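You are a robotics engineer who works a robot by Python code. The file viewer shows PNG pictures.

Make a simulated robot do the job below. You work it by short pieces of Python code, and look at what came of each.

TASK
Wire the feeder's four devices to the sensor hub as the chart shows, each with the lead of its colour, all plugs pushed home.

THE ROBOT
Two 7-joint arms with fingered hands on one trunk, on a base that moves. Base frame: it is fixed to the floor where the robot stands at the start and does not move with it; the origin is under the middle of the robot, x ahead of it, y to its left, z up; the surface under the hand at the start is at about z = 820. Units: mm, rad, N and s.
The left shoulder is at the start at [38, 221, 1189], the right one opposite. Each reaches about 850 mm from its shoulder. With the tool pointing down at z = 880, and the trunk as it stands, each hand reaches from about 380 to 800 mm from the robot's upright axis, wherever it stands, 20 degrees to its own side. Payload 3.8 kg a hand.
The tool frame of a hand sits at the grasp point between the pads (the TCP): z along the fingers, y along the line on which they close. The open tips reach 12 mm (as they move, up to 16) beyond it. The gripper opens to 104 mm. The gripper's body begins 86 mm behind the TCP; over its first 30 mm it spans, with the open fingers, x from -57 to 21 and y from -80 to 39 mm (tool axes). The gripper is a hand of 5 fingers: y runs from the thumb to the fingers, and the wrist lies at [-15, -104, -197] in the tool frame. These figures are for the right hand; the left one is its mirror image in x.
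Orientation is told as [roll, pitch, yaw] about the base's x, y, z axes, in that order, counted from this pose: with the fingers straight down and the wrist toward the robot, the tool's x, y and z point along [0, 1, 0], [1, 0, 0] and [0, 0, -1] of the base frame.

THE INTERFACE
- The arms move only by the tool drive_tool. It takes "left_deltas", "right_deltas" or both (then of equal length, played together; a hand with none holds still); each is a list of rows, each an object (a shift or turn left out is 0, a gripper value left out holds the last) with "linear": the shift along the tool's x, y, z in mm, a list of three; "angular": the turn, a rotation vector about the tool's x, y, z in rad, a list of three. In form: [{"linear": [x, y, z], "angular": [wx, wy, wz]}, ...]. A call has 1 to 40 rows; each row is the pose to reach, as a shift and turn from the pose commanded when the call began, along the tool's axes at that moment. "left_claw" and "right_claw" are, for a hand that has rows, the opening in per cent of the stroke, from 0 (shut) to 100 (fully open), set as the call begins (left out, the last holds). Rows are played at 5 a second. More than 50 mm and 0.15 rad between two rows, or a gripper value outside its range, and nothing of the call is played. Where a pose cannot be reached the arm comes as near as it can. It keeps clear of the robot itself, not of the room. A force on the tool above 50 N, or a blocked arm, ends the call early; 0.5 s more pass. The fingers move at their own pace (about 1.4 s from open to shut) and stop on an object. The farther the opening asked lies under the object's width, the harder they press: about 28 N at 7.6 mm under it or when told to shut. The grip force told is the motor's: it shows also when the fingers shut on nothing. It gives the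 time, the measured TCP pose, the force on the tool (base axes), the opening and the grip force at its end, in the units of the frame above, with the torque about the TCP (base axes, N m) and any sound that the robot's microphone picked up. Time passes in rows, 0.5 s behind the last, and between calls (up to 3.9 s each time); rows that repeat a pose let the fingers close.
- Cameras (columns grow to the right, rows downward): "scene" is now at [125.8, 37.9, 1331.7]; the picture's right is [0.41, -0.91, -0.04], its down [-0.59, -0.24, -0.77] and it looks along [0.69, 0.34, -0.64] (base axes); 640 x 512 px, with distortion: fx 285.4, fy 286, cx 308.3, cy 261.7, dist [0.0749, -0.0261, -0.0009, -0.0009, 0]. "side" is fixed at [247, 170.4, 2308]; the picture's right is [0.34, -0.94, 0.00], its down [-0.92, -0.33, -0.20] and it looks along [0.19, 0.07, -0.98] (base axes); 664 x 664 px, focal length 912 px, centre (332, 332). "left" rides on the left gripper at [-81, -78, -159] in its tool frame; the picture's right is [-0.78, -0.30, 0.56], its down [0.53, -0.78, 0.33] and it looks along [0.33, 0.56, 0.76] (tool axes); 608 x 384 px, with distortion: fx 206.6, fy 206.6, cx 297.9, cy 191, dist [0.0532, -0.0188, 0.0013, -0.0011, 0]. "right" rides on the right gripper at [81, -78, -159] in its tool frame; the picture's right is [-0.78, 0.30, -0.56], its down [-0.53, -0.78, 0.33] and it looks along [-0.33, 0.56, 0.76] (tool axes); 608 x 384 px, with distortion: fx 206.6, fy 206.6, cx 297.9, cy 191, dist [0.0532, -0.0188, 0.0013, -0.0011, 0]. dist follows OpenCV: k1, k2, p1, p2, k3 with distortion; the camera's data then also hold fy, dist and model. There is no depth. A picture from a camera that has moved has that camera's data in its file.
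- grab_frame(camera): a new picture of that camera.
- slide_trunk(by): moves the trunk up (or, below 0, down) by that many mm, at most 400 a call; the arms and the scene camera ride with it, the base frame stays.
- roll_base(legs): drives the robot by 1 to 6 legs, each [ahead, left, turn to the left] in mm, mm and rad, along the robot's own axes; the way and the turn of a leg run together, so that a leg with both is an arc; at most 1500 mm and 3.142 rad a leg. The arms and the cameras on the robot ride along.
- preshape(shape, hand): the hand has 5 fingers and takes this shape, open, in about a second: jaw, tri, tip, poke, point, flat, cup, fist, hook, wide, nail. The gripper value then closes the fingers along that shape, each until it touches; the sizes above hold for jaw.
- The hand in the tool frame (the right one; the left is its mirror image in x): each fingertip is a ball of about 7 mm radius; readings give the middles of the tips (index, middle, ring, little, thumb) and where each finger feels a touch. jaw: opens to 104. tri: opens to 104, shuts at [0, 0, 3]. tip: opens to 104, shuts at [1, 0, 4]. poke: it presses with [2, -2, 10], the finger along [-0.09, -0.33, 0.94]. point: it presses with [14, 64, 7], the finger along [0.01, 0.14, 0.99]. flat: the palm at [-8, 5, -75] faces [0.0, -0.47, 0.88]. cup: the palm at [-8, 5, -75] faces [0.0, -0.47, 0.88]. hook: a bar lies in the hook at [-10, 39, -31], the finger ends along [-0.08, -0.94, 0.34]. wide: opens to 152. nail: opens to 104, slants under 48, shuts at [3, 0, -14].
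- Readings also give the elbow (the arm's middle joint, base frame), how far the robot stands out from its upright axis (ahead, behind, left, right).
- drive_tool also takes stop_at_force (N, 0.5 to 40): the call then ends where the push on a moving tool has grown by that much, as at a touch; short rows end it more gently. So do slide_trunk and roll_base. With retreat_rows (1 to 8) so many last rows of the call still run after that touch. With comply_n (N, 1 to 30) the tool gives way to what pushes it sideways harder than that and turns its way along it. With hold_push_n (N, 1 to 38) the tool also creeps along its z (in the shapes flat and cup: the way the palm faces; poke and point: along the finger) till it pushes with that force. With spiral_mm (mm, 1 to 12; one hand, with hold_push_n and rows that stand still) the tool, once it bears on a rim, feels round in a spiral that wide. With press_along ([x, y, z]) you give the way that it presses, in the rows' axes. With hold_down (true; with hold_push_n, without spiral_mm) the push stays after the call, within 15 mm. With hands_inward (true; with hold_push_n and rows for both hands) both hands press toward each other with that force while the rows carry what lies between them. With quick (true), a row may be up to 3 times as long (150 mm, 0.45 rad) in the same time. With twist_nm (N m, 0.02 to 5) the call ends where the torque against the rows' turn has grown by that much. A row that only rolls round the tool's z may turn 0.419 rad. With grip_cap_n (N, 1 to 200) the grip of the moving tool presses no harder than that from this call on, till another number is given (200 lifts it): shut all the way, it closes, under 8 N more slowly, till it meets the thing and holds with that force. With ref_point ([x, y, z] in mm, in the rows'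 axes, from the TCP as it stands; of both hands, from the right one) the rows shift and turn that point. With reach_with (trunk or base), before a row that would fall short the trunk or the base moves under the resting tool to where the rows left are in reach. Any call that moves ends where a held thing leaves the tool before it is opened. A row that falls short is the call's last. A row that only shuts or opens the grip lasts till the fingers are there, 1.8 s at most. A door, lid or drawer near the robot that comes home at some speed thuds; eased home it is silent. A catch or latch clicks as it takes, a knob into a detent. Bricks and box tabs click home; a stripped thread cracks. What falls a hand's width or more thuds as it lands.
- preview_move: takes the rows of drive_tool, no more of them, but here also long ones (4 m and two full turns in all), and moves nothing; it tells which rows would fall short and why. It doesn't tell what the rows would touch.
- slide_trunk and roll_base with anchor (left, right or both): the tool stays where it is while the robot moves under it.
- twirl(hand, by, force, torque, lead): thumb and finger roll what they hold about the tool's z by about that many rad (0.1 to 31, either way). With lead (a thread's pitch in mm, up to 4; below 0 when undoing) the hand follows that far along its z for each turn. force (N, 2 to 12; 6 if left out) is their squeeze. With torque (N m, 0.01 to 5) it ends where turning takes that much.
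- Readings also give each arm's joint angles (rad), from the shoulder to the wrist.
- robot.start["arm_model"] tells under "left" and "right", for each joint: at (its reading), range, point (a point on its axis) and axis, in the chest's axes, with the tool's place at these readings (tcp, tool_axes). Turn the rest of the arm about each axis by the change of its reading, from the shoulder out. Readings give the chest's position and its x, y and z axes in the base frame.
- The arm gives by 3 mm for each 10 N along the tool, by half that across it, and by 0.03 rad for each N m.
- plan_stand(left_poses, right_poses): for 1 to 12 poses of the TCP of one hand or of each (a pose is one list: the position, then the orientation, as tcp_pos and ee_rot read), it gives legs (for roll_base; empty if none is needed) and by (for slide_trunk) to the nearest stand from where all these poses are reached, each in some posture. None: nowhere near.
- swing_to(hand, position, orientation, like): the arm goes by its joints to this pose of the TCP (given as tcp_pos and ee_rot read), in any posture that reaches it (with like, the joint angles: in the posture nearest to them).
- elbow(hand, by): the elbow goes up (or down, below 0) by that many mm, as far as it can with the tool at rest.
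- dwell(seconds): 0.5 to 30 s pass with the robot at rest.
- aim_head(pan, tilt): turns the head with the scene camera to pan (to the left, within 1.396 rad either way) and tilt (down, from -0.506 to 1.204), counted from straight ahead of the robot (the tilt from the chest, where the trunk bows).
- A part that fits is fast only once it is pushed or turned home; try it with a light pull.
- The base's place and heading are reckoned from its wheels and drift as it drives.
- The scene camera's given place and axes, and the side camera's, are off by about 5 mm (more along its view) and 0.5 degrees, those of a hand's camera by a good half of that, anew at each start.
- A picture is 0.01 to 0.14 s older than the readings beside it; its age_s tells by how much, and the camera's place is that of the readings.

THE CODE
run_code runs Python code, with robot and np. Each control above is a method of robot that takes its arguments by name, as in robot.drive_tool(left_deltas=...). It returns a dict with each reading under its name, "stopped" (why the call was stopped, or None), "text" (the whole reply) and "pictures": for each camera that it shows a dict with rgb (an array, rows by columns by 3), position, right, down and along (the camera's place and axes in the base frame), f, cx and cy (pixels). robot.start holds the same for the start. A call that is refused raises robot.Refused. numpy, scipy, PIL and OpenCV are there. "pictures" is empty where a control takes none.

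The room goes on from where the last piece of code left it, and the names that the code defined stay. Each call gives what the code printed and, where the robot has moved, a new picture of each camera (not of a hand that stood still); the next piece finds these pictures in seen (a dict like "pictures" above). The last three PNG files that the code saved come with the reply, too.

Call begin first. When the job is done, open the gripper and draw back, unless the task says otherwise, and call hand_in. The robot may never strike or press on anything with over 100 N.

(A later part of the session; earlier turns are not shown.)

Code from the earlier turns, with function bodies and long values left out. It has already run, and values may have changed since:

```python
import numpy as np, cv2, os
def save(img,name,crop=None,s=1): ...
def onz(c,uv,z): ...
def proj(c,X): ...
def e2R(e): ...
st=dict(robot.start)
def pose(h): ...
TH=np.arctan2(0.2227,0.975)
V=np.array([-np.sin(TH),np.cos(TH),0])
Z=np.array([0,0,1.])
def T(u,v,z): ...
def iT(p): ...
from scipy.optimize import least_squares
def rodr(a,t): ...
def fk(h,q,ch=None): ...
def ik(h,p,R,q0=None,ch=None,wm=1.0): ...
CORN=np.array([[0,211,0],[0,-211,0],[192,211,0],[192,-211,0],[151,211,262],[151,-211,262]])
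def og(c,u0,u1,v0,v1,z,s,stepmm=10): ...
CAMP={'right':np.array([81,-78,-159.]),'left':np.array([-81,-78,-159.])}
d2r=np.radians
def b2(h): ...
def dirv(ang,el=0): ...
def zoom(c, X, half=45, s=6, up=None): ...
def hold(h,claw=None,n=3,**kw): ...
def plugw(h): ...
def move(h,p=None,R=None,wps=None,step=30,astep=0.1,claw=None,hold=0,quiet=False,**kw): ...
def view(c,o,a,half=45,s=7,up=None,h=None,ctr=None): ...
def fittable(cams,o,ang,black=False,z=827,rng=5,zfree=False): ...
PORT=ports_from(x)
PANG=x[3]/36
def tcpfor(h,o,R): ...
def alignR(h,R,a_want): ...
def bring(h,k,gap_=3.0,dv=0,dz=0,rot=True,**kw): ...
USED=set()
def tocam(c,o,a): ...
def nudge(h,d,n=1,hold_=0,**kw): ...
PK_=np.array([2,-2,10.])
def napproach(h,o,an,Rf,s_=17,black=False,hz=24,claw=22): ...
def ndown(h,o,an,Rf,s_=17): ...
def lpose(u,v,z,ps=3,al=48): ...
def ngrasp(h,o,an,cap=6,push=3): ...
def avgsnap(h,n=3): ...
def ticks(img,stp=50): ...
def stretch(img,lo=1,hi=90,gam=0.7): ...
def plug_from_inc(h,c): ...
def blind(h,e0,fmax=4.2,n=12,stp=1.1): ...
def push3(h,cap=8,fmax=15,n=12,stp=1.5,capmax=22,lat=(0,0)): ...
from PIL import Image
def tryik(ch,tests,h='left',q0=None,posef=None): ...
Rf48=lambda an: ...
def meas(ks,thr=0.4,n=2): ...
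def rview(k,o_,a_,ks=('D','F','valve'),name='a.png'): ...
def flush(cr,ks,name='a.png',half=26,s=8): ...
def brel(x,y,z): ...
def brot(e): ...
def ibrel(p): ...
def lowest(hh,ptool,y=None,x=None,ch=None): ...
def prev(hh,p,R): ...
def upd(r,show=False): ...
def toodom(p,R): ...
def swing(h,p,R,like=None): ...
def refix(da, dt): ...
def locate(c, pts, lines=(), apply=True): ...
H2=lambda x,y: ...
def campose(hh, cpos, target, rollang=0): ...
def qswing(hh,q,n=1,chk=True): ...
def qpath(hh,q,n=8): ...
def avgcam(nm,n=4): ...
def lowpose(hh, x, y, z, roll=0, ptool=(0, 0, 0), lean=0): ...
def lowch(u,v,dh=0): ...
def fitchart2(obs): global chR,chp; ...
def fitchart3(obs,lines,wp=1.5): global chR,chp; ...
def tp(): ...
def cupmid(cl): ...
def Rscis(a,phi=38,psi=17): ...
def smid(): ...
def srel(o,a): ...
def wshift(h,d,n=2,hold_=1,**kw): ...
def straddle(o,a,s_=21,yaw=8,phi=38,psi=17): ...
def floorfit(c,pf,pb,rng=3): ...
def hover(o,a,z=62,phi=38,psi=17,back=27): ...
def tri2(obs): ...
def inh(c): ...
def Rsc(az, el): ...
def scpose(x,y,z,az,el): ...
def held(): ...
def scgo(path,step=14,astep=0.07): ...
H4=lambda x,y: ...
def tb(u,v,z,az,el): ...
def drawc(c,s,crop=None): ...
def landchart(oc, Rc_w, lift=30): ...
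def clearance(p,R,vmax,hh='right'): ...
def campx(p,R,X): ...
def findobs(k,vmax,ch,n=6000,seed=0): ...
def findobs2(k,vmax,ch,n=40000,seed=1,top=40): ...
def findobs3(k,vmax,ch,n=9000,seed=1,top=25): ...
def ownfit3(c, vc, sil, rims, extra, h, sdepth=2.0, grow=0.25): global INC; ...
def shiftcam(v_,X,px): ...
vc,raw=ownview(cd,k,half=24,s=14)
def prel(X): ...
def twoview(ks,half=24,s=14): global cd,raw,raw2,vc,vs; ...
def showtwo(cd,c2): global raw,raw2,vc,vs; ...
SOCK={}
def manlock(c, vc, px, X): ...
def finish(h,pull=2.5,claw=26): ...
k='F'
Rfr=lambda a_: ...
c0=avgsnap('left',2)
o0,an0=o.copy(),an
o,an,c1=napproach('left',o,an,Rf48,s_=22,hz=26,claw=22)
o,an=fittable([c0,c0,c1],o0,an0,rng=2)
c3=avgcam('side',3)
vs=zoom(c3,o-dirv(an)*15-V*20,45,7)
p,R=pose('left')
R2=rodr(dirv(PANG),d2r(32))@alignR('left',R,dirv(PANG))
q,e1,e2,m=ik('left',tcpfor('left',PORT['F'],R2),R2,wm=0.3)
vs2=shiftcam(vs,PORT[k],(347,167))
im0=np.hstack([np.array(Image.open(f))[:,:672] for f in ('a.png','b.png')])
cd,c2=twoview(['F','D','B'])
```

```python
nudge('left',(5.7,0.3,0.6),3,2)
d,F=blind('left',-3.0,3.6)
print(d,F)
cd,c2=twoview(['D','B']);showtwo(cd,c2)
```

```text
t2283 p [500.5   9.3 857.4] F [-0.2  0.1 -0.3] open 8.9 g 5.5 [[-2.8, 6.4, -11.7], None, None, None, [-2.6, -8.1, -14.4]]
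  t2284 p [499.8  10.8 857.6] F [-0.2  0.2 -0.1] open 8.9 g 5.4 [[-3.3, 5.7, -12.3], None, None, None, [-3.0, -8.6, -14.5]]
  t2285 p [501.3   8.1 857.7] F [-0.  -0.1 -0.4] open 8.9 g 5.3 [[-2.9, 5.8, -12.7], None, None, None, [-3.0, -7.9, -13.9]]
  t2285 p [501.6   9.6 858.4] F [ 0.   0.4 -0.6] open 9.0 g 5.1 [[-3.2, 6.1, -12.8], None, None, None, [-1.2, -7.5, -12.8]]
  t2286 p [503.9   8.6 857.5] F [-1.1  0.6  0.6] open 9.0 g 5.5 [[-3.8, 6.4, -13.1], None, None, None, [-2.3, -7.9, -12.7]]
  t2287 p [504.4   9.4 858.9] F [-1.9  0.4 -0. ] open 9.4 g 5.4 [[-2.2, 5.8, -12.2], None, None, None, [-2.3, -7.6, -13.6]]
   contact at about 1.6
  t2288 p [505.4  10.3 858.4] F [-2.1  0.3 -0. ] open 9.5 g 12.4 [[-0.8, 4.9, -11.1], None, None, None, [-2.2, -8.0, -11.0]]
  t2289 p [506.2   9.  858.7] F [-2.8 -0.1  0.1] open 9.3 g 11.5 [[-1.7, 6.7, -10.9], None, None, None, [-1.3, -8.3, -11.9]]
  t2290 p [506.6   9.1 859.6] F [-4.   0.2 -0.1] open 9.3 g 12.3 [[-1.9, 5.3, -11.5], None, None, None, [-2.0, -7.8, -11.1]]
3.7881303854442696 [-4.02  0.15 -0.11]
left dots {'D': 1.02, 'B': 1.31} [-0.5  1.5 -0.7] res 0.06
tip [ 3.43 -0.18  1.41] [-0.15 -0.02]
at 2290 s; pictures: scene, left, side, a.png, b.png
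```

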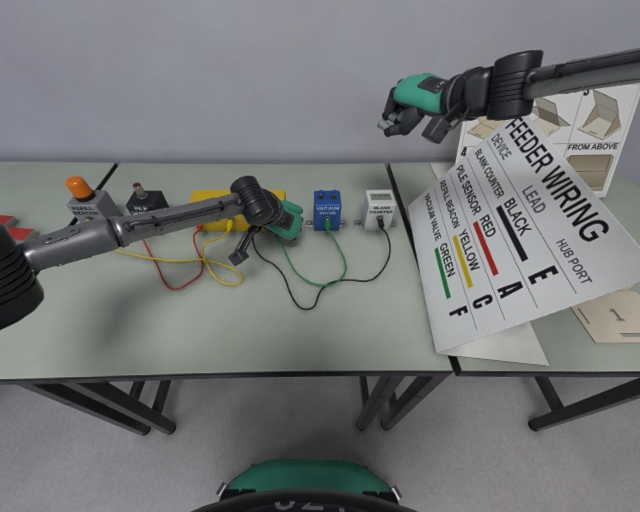

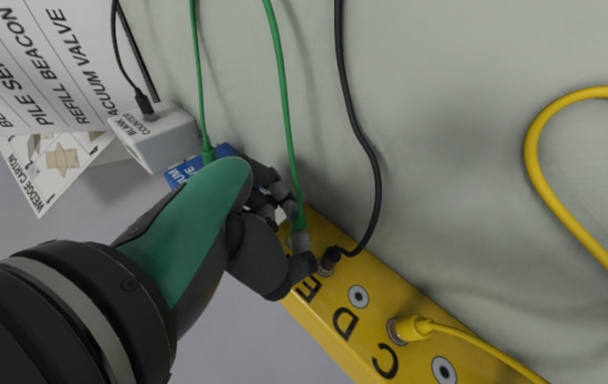

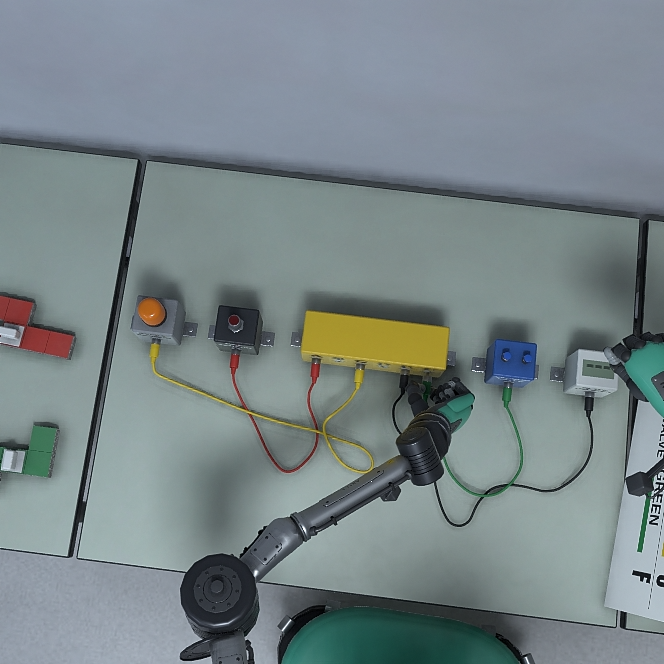

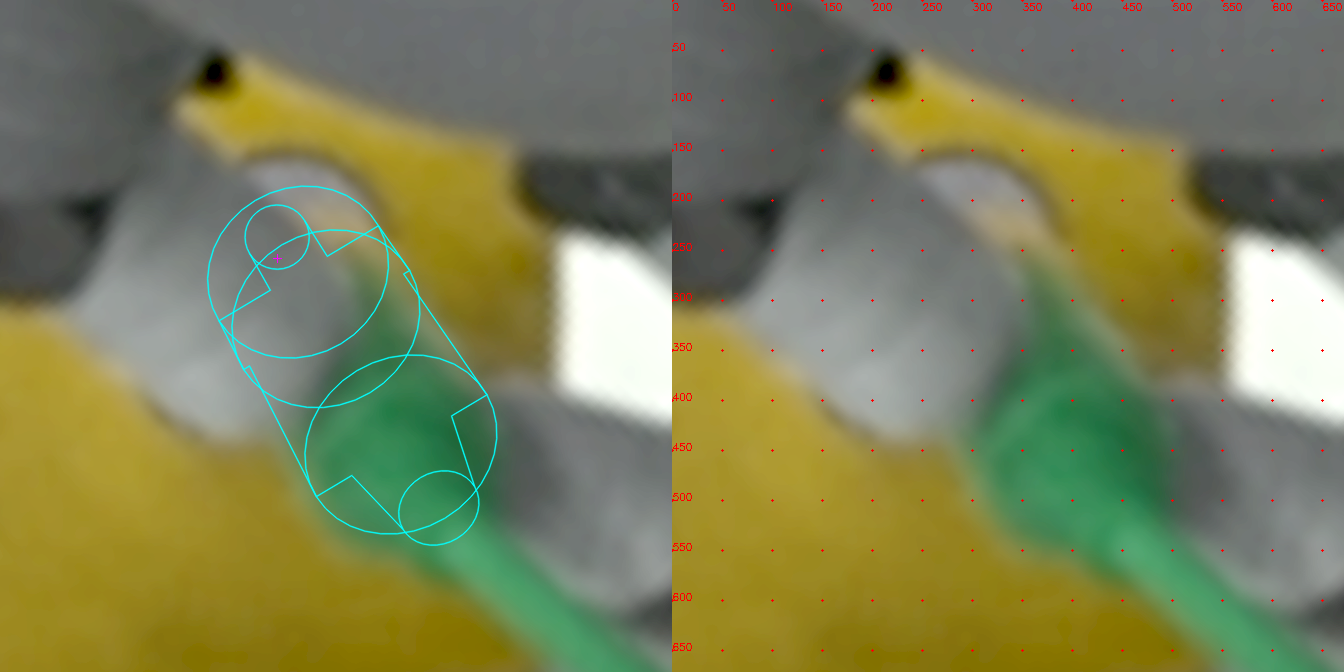

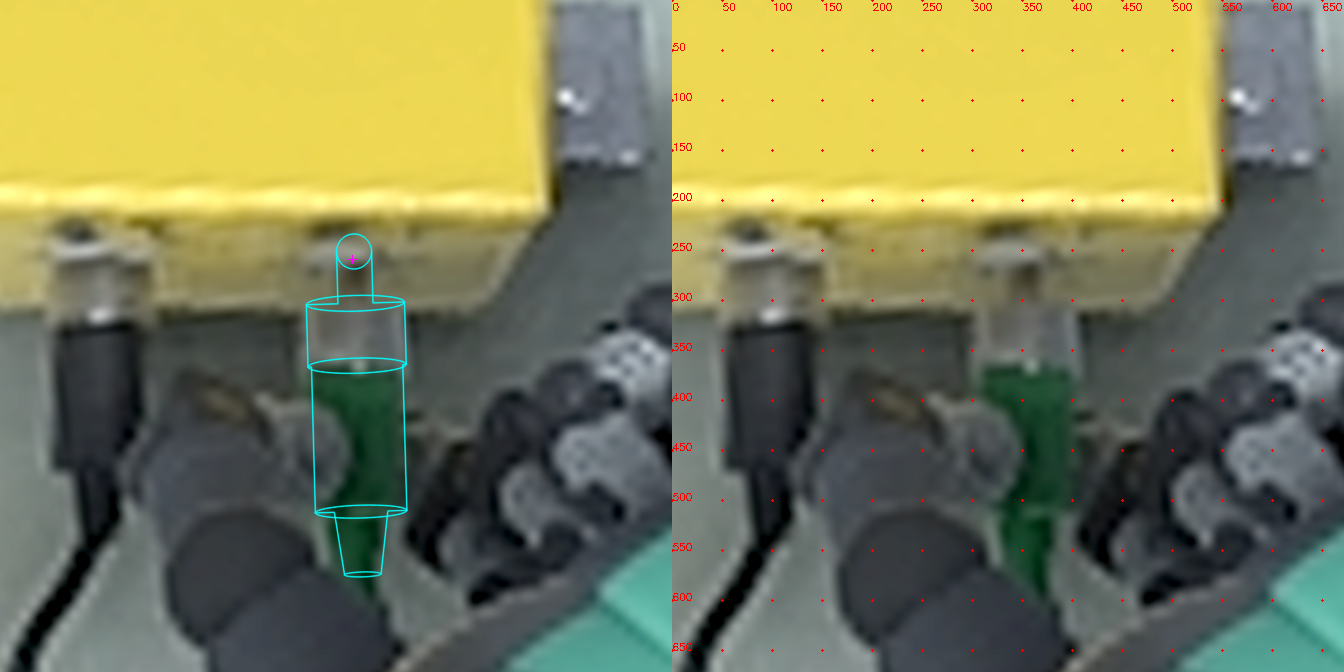

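```python
ok,F=push3('left',cap=13)
cd,c2=twoview(['D','B']);showtwo(cd,c2)
```

```text
t2290 p [507.3   9.2 859.2] F [-5.5  0.1  0.1] open 9.4 g 11.6 [[-1.7, 4.6, -10.8], None, None, None, [-2.0, -8.3, -10.4]]
  t2291 p [507.8   9.3 859.1] F [-6.5 -0.1  0.5] open 9.8 g 12.0 [[-0.5, 4.6, -11.1], None, None, None, [-1.7, -7.9, -10.2]]
  t2292 p [509.7   8.8 857.8] F [-6.7  0.1 -0.5] open 9.8 g 11.9 [[-0.5, 4.7, -9.8], None, None, None, [-2.2, -7.9, -9.1]]
  t2293 p [511.6   9.4 858.4] F [-7.7  0.  -0.9] open 9.6 g 11.8 [[-0.9, 4.8, -10.3], None, None, None, [-2.6, -9.1, -10.7]]
  t2294 p [513.4   9.6 858.7] F [-7.3  0.   0.7] open 9.0 g 15.3 [[-2.9, 5.5, -9.8], None, None, None, [-0.3, -8.3, -8.5]]
  t2294 p [514.2  10.2 859.5] F [-7.8  0.9  0.8] open 8.9 g 15.5 [[-3.3, 5.9, -10.0], None, None, None, [-1.4, -7.8, -9.0]]
  t2295 p [514.3  10.2 859.5] F [-9.8  0.7  0.6] open 8.9 g 15.1 [[-3.3, 5.8, -10.0], None, None, None, [-1.1, -7.8, -9.5]]
  t2296 p [516.4   9.5 858.3] F [-8.7  0.1  0.5] open 9.0 g 17.7 [[-0.3, 5.9, -9.4], None, None, None, [-1.9, -8.5, -9.3]]
  t2296 p [516.9   8.3 860.5] F [-10.9  -0.3   0.3] open 9.1 g 17.6 [[-1.6, 4.6, -9.2], None, None, None, [-2.4, -9.2, -8.8]]
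  ! heard: snap
  t2297 p [517.6   8.3 859.6] F [-10.4  -0.4   0.8] open 9.1 g 19.5 [[-0.3, 5.1, -8.6], None, None, None, [-2.2, -9.0, -8.3]]
 push3 snap True cap 20
left dots {'D': 1.06, 'B': 1.53} [-0.4  2.3 -0.9] res 0.11
tip [15.21 -0.68  1.36] [-0.17 -0.12]
at 2297 s; pictures: scene, left, side, a.png, b.png
```

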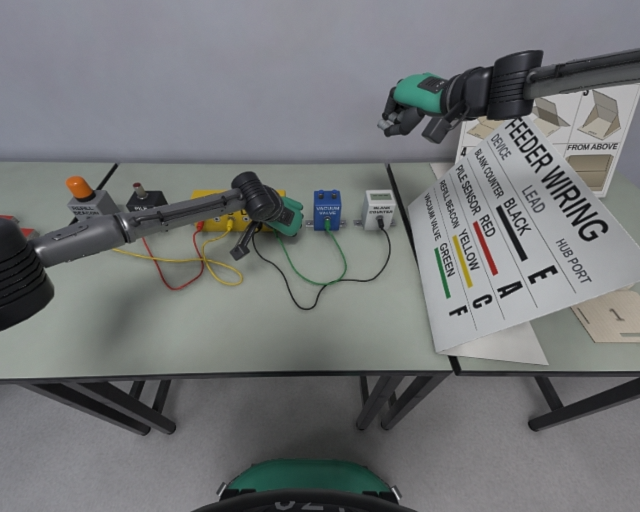

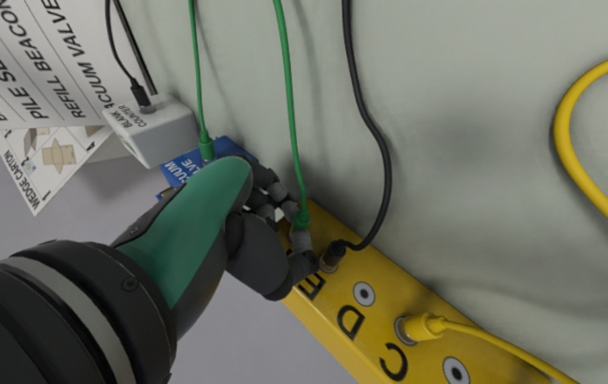

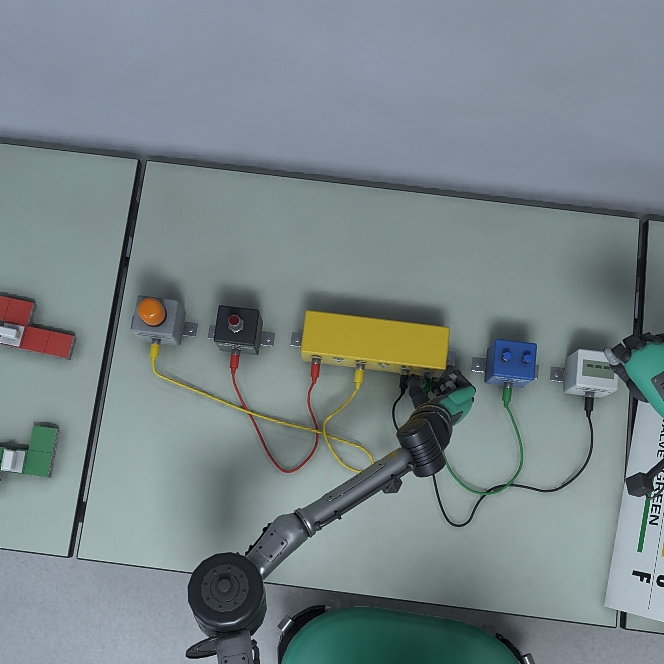

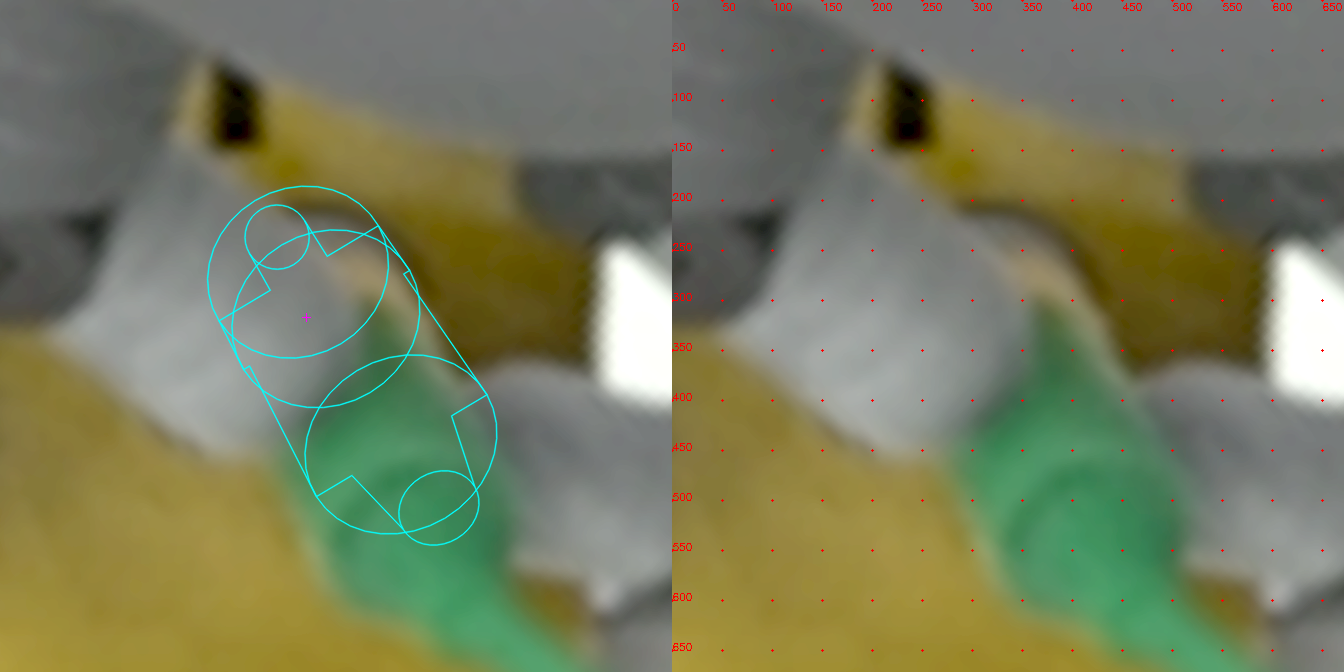

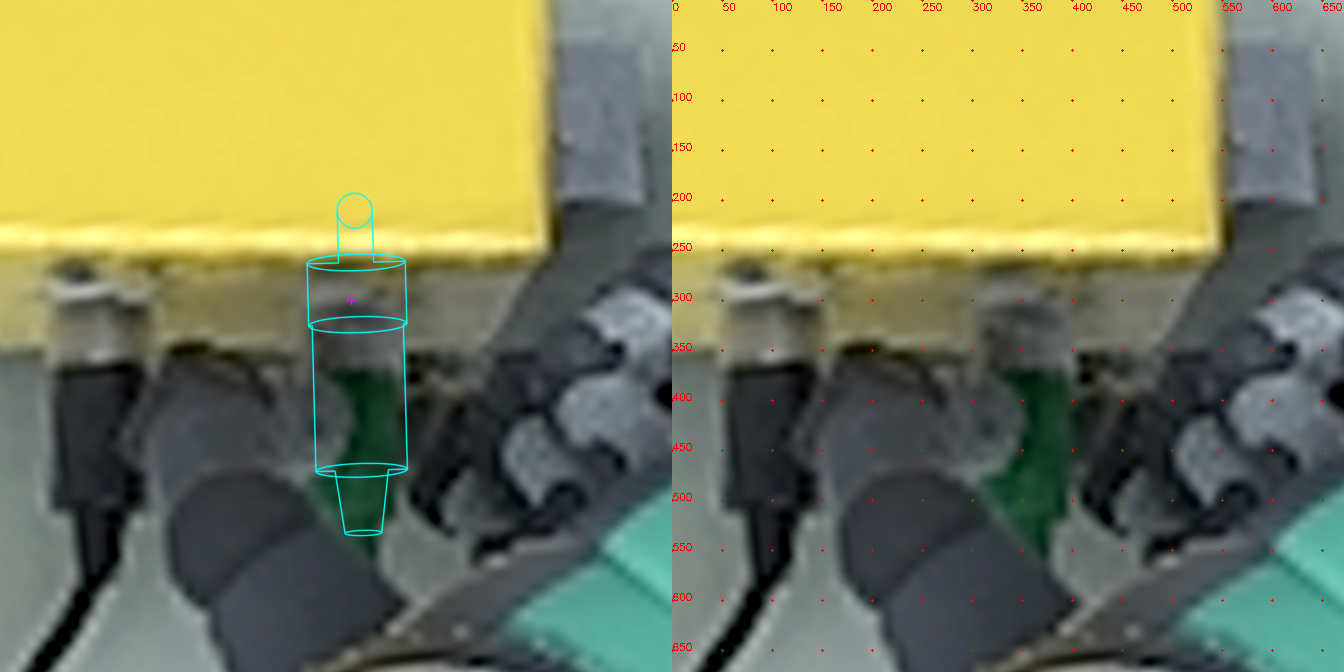

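```python
finish('left',pull=2.0,claw=22)
nudge('left',(-5,-8,14),3,0);nudge('left',(-25,-15,45),4,0);nudge('left',(-70,60,50),5,1)
USED.add('F')
cr=avgsnap('right',3);flush(cr,['F','E','valve'])
c2=avgcam('side',5);save(stretch(c2['rgb'][300:440,120:640],0.5,99.8,0.9),'b.png',s=3)
```

```text
t2298 p [518.3  10.4 859.6] F [-10.7   0.8   0.3] open 9.1 g 19.7 [[-0.6, 4.4, -8.6], None, None, None, [-1.6, -8.1, -8.3]]
  t2298 p [518.3  10.4 859.7] F [-8.4  0.4 -0. ] open 9.0 g 20.6 [[-1.3, 4.9, -8.4], None, None, None, [-1.7, -8.8, -9.1]]
  t2299 p [518.1  10.7 859.7] F [-6.2 -0.3 -0.2] open 8.8 g 19.9 [[0.4, 4.3, -9.0], None, None, None, [-2.0, -7.6, -9.8]]
  t2300 p [517.9  10.8 859.7] F [-3.6 -0.8 -0.3] open 8.7 g 19.7 [[0.3, 4.7, -8.9], None, None, None, [-2.0, -7.4, -10.4]]
  t2301 p [518.4  10.6 859.9] F [-0.9  0.6  0.6] open 8.6 g 11.3 [[-2.0, 5.8, -9.5], None, None, None, [-0.3, -8.5, -10.4]]
  t2302 p [518.2  10.5 859.8] F [-1.2  1.   0.4] open 8.5 g 8.8 [[-1.0, 5.7, -10.2], None, None, None, [-0.1, -7.5, -9.6]]
  t2303 p [517.9  10.6 859.6] F [0.8 0.2 0.7] open 8.5 g 9.2 [[-0.4, 5.9, -9.1], None, None, None, [-0.2, -7.8, -10.1]]
  t2304 p [516.1  11.6 857.9] F [2.5 0.6 1.2] open 7.5 g 11.5 [[-1.7, 5.0, -8.9], None, None, None, [2.8, -7.5, -10.0]]
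pull 2.4640387331814515
  t2305 p [515.4   9.3 859.1] F [ 0.5 -0.3 -0.2] open 8.7 g 9.2 [[-1.6, 5.4, -9.6], None, None, None, [-0.2, -7.9, -10.1]]
  t2308 p [511.7   1.  873.3] F [-0.2  0.7  0.1] open 22.6 g 0.1 []
  t2309 p [486.5 -13.  917.2] F [-0.  -0.1 -1. ] open 22.6 g 0.2 []
  t2311 p [414.6  43.8 967.4] F [ 0.3 -0.5  0.7] open 22.6 g 0.0 []
at 2311 s; pictures: scene, left, side, a.png, b.png
```

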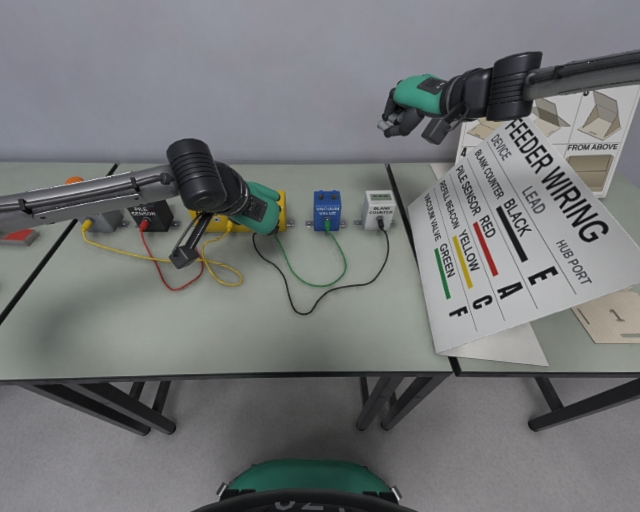

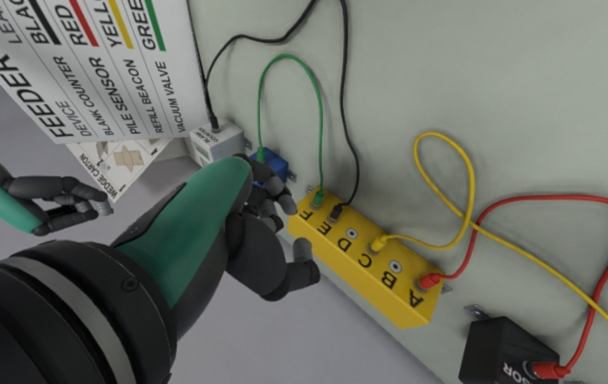

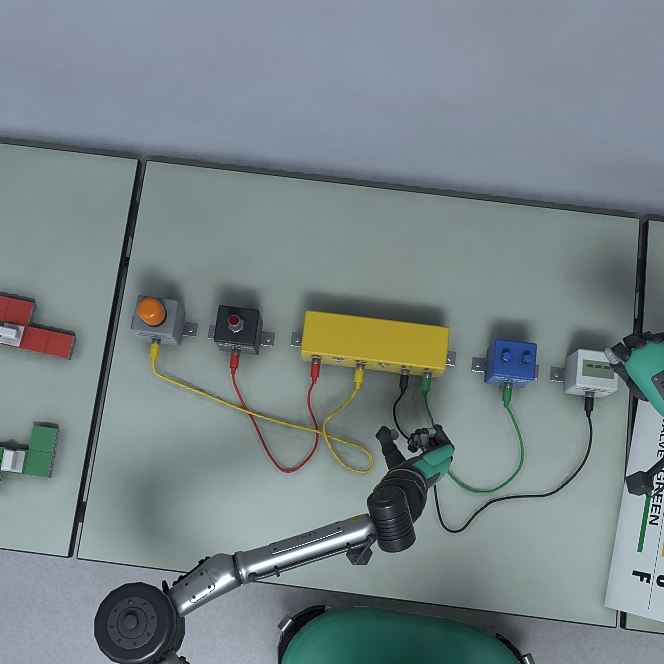

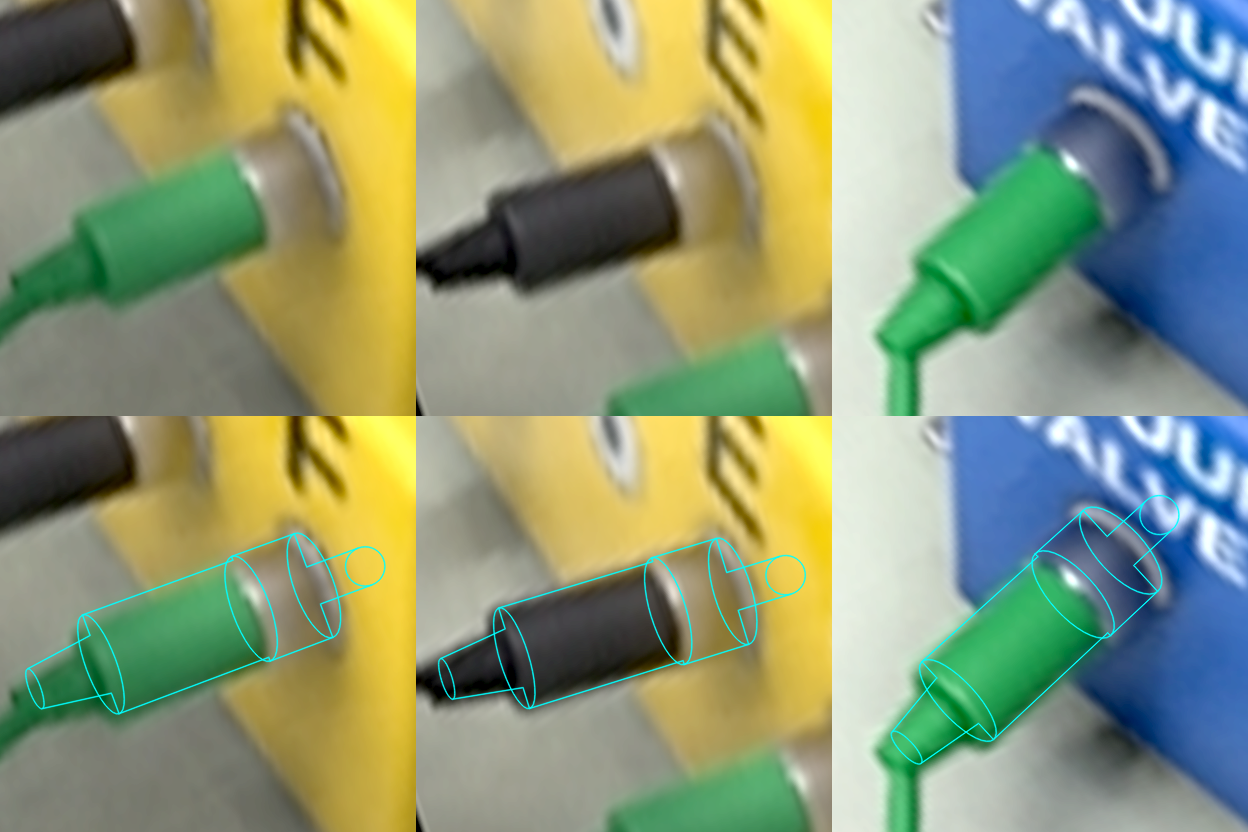

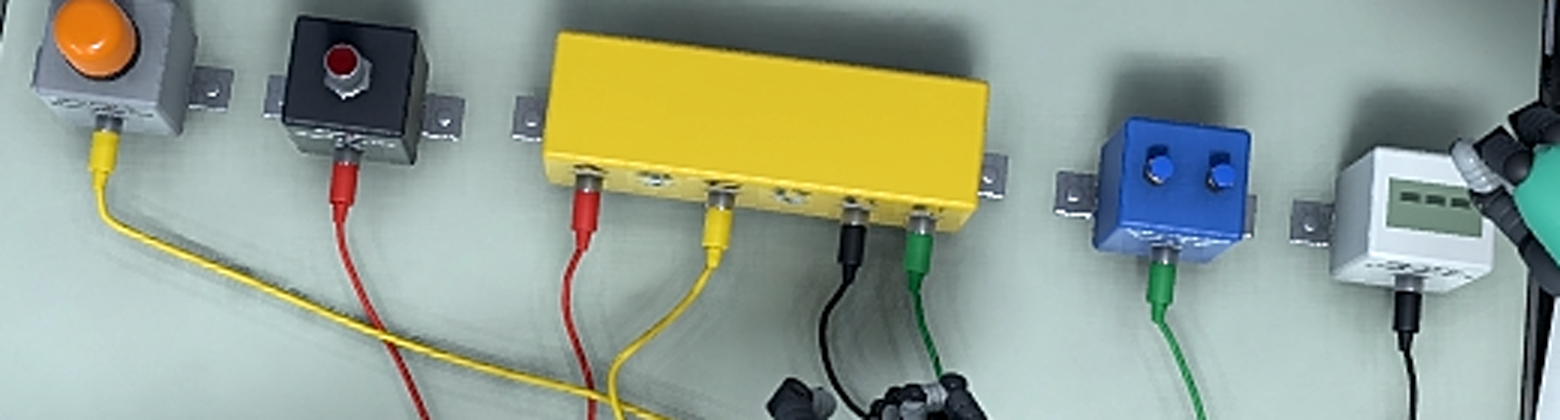

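```python
move('left',*lpose(300,330,1060,0,30),step=25,astep=0.1,quiet=True,hold=1)
c2=avgcam('side',4);s0=robot.start['pictures']['side']
save(np.hstack([og(s0,150,650,-300,520,820,1.1,50),]),'a.png');save(og(c2,150,650,-300,520,820,1.1,50),'b.png')
save(np.hstack([robot.start['pictures']['scene']['rgb'],s0['rgb'][100:612,20:660]]),'c.png',s=1.3)
```

```text
at 2314 s; pictures: scene, left, side, a.png, b.png, c.png
```

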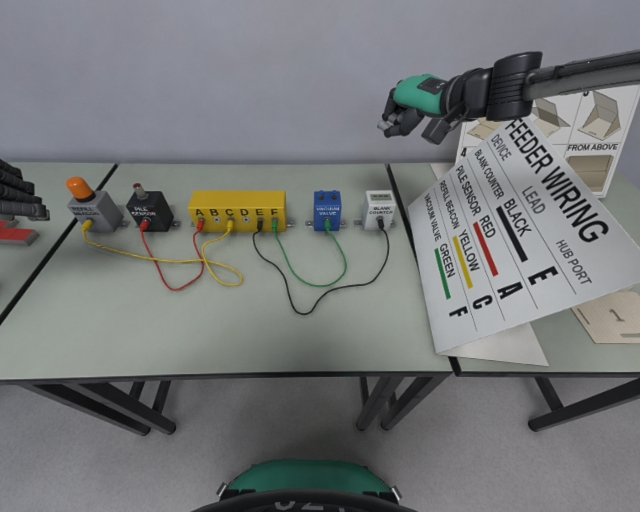

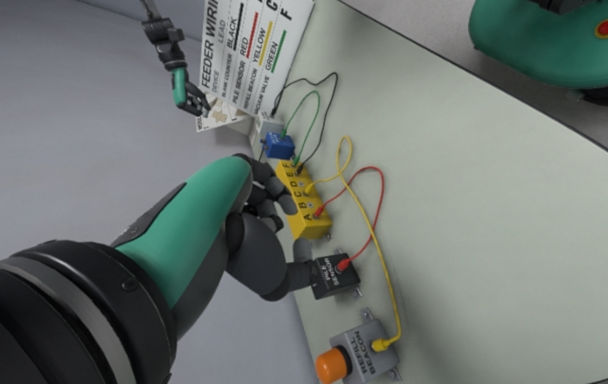

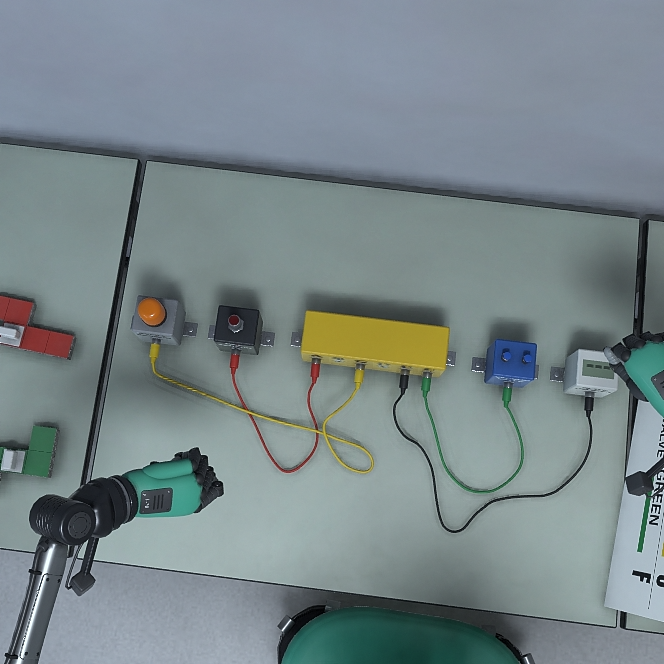

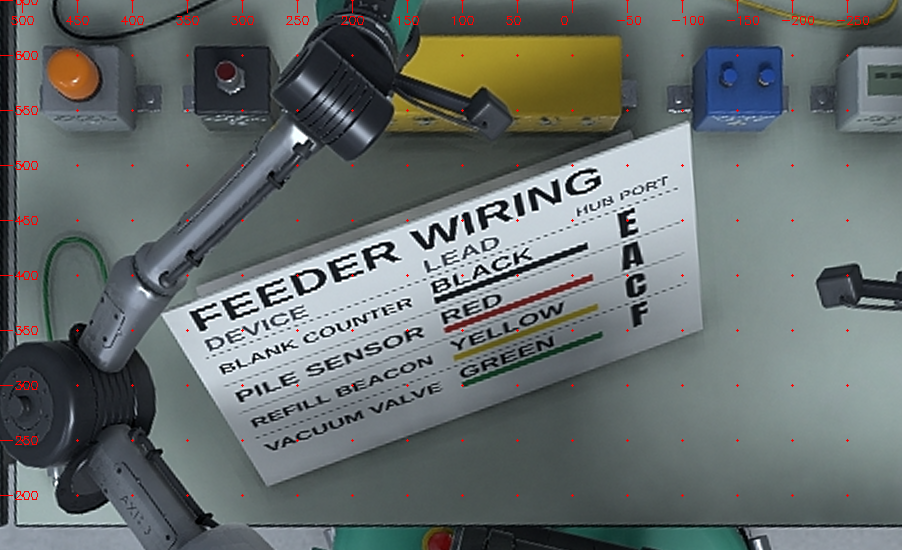

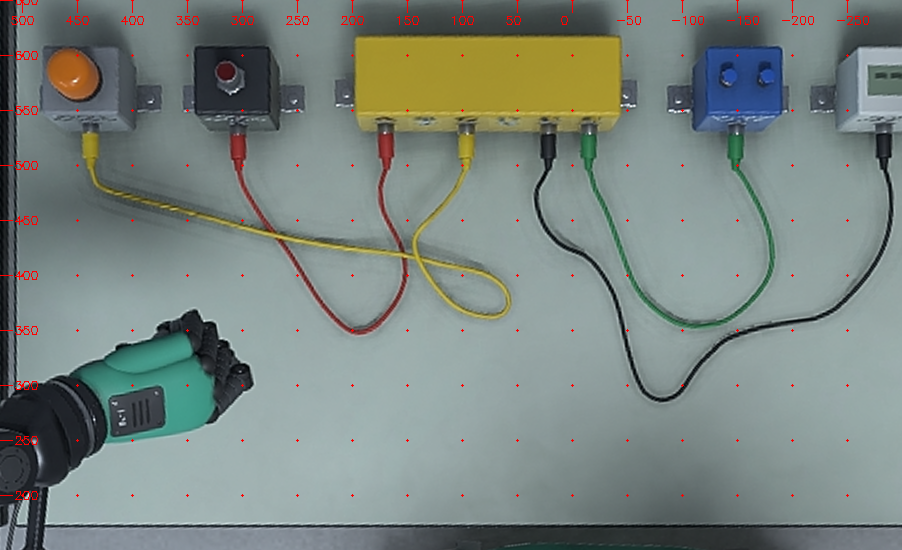

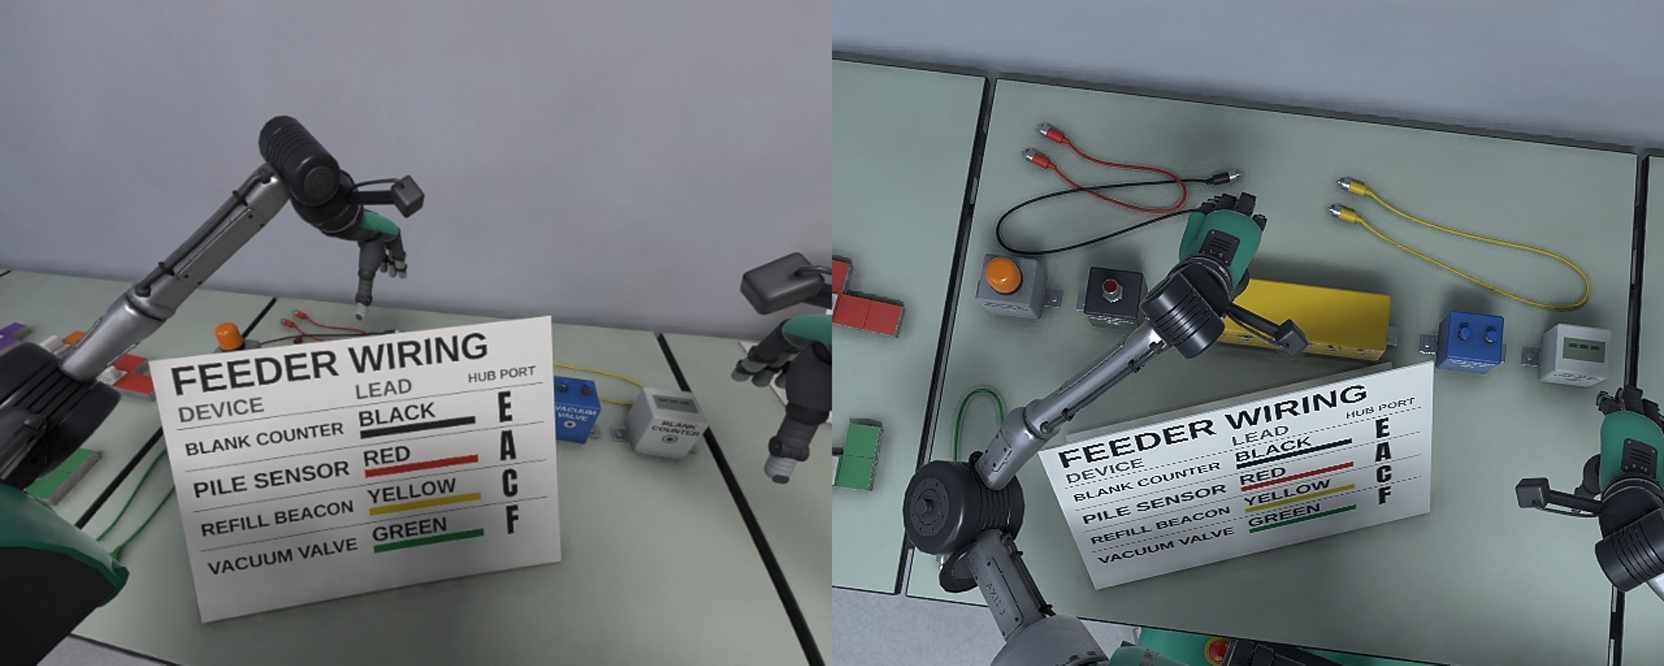

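```python
cs=avgcam('scene',4)
save(og(cs,480,640,-330,500,822,1.9,20),'a.png');save(og(c2,480,640,-330,500,822,1.9,20),'b.png')
save(og(cs,150,650,-400,540,820,1.1,50),'c.png')
```

```text
at 2314 s; pictures: a.png, b.png, c.png
```

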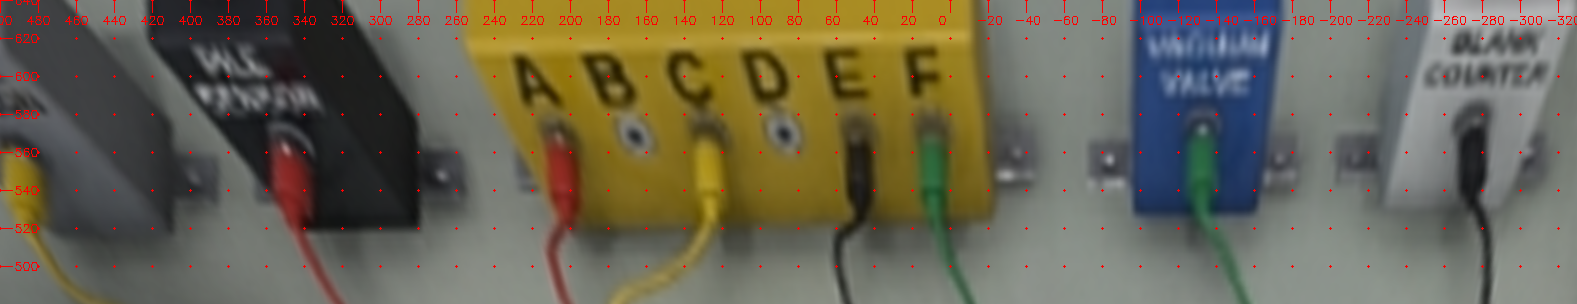

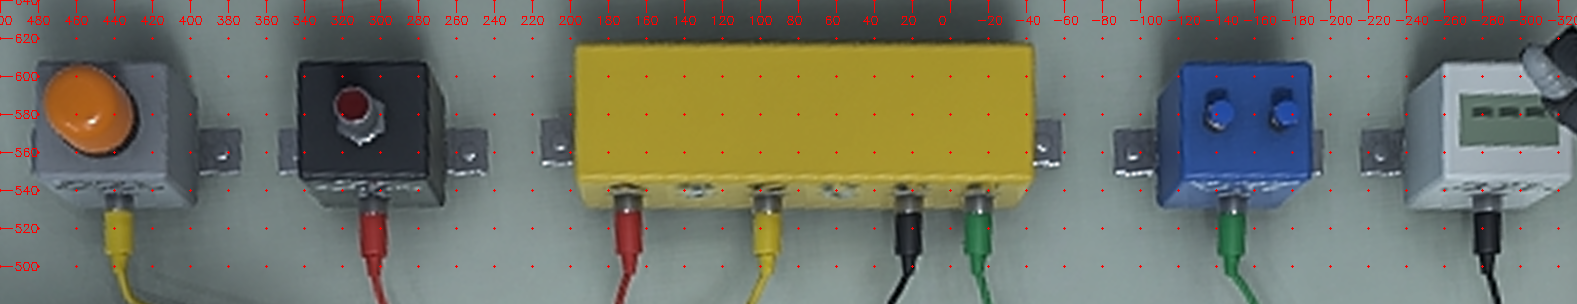

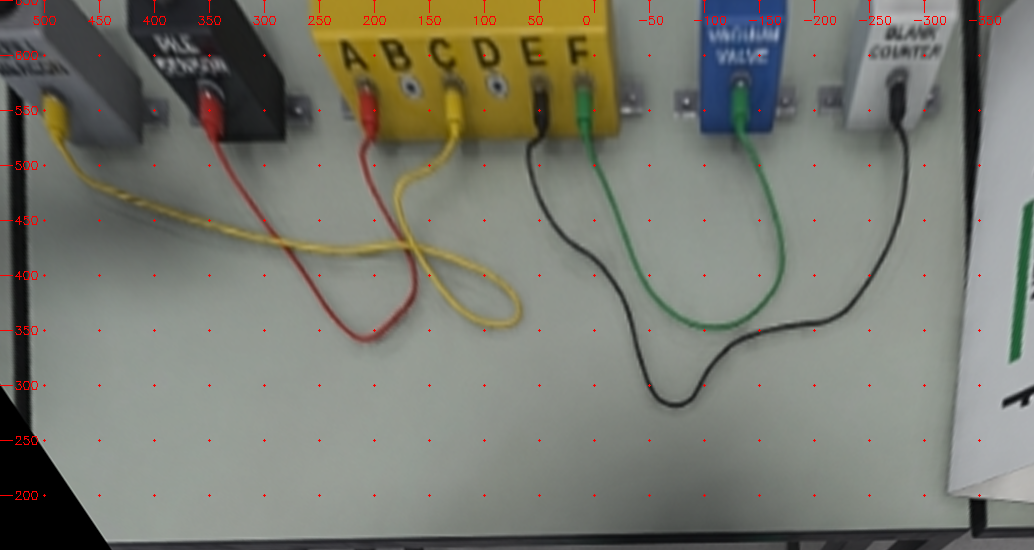

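```python
Wp=np.array([T(*q,0) for q in [(547,398),(548,268),(559,-34),(556,-83),(557,-214),(341,208),(282,-72)]]);Sp=np.array([T(*q,0) for q in [(559,383),(559,252),(563,-51),(559,-96),(559,-226),(348,193),(286,-81)]])
s=least_squares(lambda x:((Wp@rodr(Z,x[2]/1000).T+[x[0],x[1],0])-Sp)[:,:2].ravel(),np.zeros(3));print(s.x,s.fun.round(1))
da,dt=s.x[2]/1000,np.array([s.x[0],s.x[1],0.]);refix(da,dt)
for k_ in PORT: PORT[k_]=rodr(Z,da)@PORT[k_]+dt
PANG+=da;print({k_:iT(v).round().tolist() for k_,v in PORT.items()},PANG)
def chartcorners(cu,cv,yaw):
    n_=dirv(d2r(yaw));w_=np.cross(Z,n_);c_=T(cu,cv,820);return c_-n_*96,rodr(Z,TH+d2r(yaw))
ocT,RcT=chartcorners(339,101,5)
def showmap(name='a.png',cam=None):
    cam=cam or avgcam('side',3);im=og(cam,150,620,-340,520,821,1.25,50)
    P=np.array([iT(ocT+RcT@CORN[i]) for i in (0,1,3,2)]);cv2.polylines(im,[np.array([[(520-p_[1])*1.25,(620-p_[0])*1.25] for p_ in P]).round().astype(np.int32)],True,(255,0,255),1)
    save(im,name)
showmap()
```

```text
[  6.32  -4.69 -16.25] [-0.5 -0.  -1.8  0.7  0.   2.   1.1 -1.8  0.2 -3.   0.6  3.7  0.3 -1.5]
base now [-128.  -89.    0.] -0.011
{'A': [525.0, 177.0, 865.0], 'B': [525.0, 141.0, 865.0], 'C': [526.0, 105.0, 865.0], 'D': [527.0, 69.0, 865.0], 'E': [527.0, 33.0, 865.0], 'F': [528.0, -3.0, 865.0], 'valve': [530.0, -134.0, 865.0], 'counter': [531.0, -263.0, 865.0], 'pile': [523.0, 307.0, 865.0], 'beacon': [521.0, 435.0, 865.0]} 0.015594497415207558
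at 2314 s; pictures: scene, side, a.png
```

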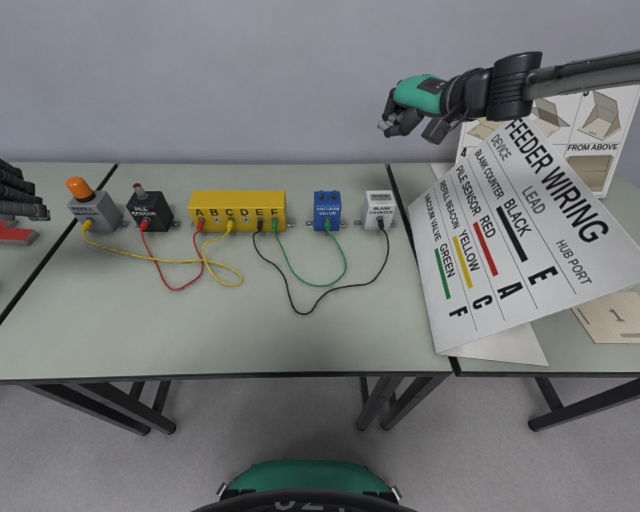

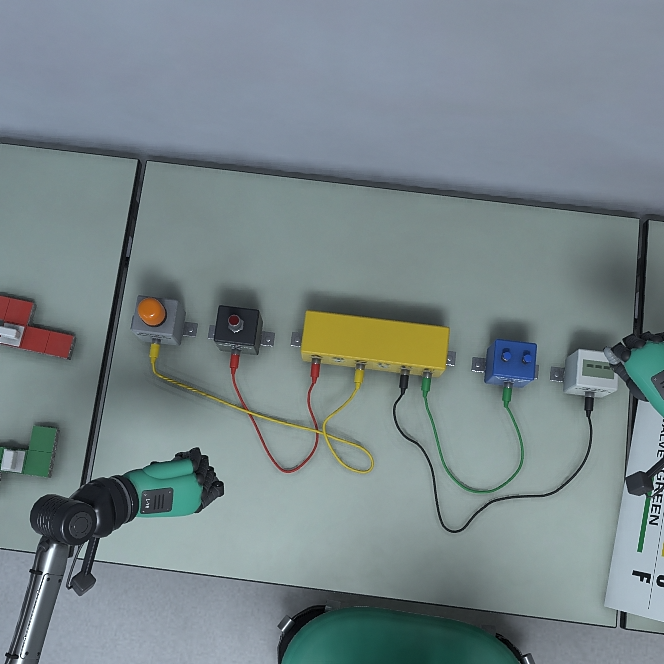

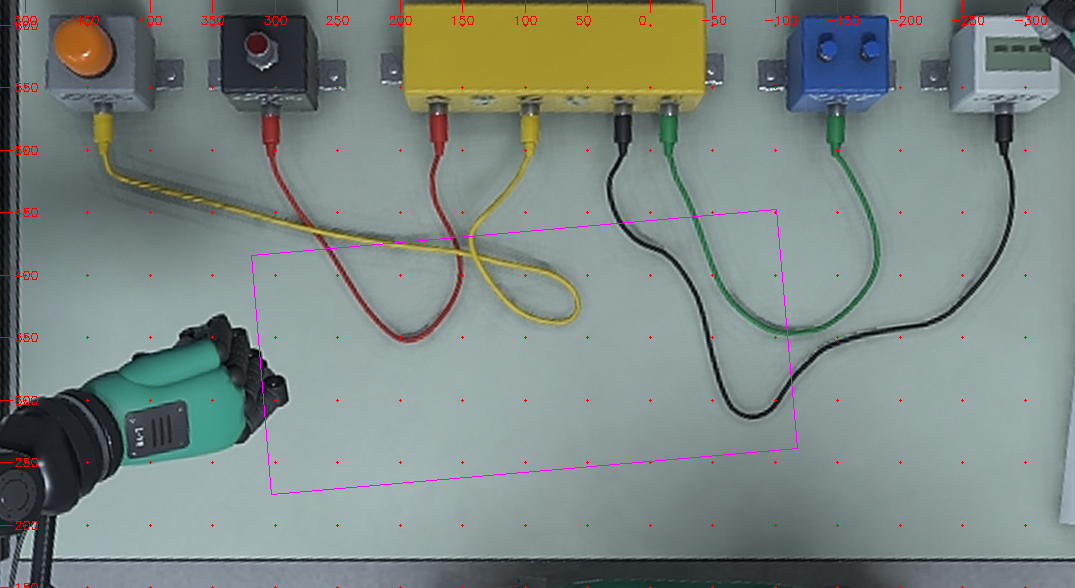

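```python
def Rp(yaw,pitch=-25): return rodr(Z,TH+d2r(yaw))@e2R([0,d2r(pitch),0])
def rake2(h,pts,R,lift=55,push=1.3,step=7,fmax=3.0):
    off=R@(PK_*[1 if h=='right' else -1,1,1])
    r=move(h,T(*pts[0],820+lift)-off,R,step=22,astep=0.1,quiet=True)
    if r['short'] or r['stopped']: return False
    move(h,T(*pts[0],829)-off,R,step=10,stop_at_force=3,quiet=True)
    move(h,T(*pts[0],815)-off,R,step=1.5,stop_at_force=1.5,quiet=True)
    for q in pts[1:]:
        p,_=pose(h);tgt=np.r_[(T(*q,0)-off)[:2],p[2]];n=int(np.ceil(np.linalg.norm(tgt-p)/40));bad=False
        for i in range(n):
            pp,_=pose(h);w=p+(tgt-p)*(i+1)/n;w[2]=pp[2]
            r=move(h,w,R,step=step,hold_push_n=push,press_along=[float(x_) for x_ in R.T@(-Z)],quiet=True)
            F=iT(st[h+'_wrist_force']);print('  ',iT(pose(h)[0]+off).round(1),F.round(1))
            if np.linalg.norm(F[:2])>fmax or r['stopped'] or r['short']:bad=True;break
        if bad:break
    p,_=pose(h);d=T(*pts[-1],0)-T(*pts[-2],0);d/=np.linalg.norm(d)
    move(h,wps=[(p-d*8+Z*4,R),(p-d*10+Z*lift,R)],step=12,quiet=True);return True
upd(robot.preshape(shape='poke',hand='left'));print(st['left_fingertips'])
wshift('right',Z*60,n=3)
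q=np.array(st['left_joint angles'])
for w in [(330,100,950,-20),(310,-78,830,-25),(345,-235,830,-30),(430,-240,830,-30),(465,-100,830,-15),(460,100,830,0),(440,330,830,0)]:
    R=Rp(w[3]);p=T(*w[:3]);q,e1,e2,m=ik('left',p,R,q,wm=0.3);P=fk('left',q)[2];print(w,q.round(2),round(e1,1),round(m,2),'elb',iT(P[3]).round(),'wr',iT(P[5]).round(),'cam',iT(p+R@CAMP['left']).round())
```

```text
[[-1.5, 5.8, 4.6], [8.6, -2.4, -46.2], [25.5, -8.1, -49.4], [37.7, -9.4, -57.0], [-9.5, 2.0, -39.5]]
(330, 100, 950, -20) [ 2.06  1.34 -2.57  2.33  2.86  0.62 -1.34] 10.2 0.0 elb [  -6.  411. 1226.] wr [ 162.  178. 1065.] cam [ 173.   71. 1061.]
(310, -78, 830, -25) [ 1.26  0.73 -1.99  2.05  2.84  0.98 -1.37] 0.0 0.02 elb [ 122.  302. 1115.] wr [155.  11. 965.] cam [151. -93. 941.]
(345, -235, 830, -30) [ 0.42  0.13 -1.    1.64  2.86  0.8  -2.41] 0.0 0.0 elb [ 19. 143. 946.] wr [ 198. -133.  965.] cam [ 185. -236.  941.]
(430, -240, 830, -30) [ 0.33 -0.3  -0.5   1.3   2.86  0.59 -3.  ] 5.7 0.0 elb [ -1.  29. 957.] wr [ 275. -151.  962.] cam [ 270. -241.  941.]
(465, -100, 830, -15) [ 0.31 -0.05 -0.45  1.49  2.86  0.68 -2.78] 3.1 0.0 elb [  0. 102. 940.] wr [293. -47. 962.] cam [ 311. -143.  941.]
(460, 100, 830, 0) [ 0.45  0.72 -0.83  1.7   2.86  0.77 -1.9 ] 6.8 0.0 elb [  14.  305. 1006.] wr [273. 109. 950.] cam [322.  19. 941.]
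(440, 330, 830, 0) [ 1.11  1.29 -1.67  1.55  2.64  0.3  -1.06] 0.0 0.22 elb [   2.  402. 1158.] wr [262. 345. 965.] cam [302. 249. 941.]
at 2317 s; pictures: scene, right, left, side
```

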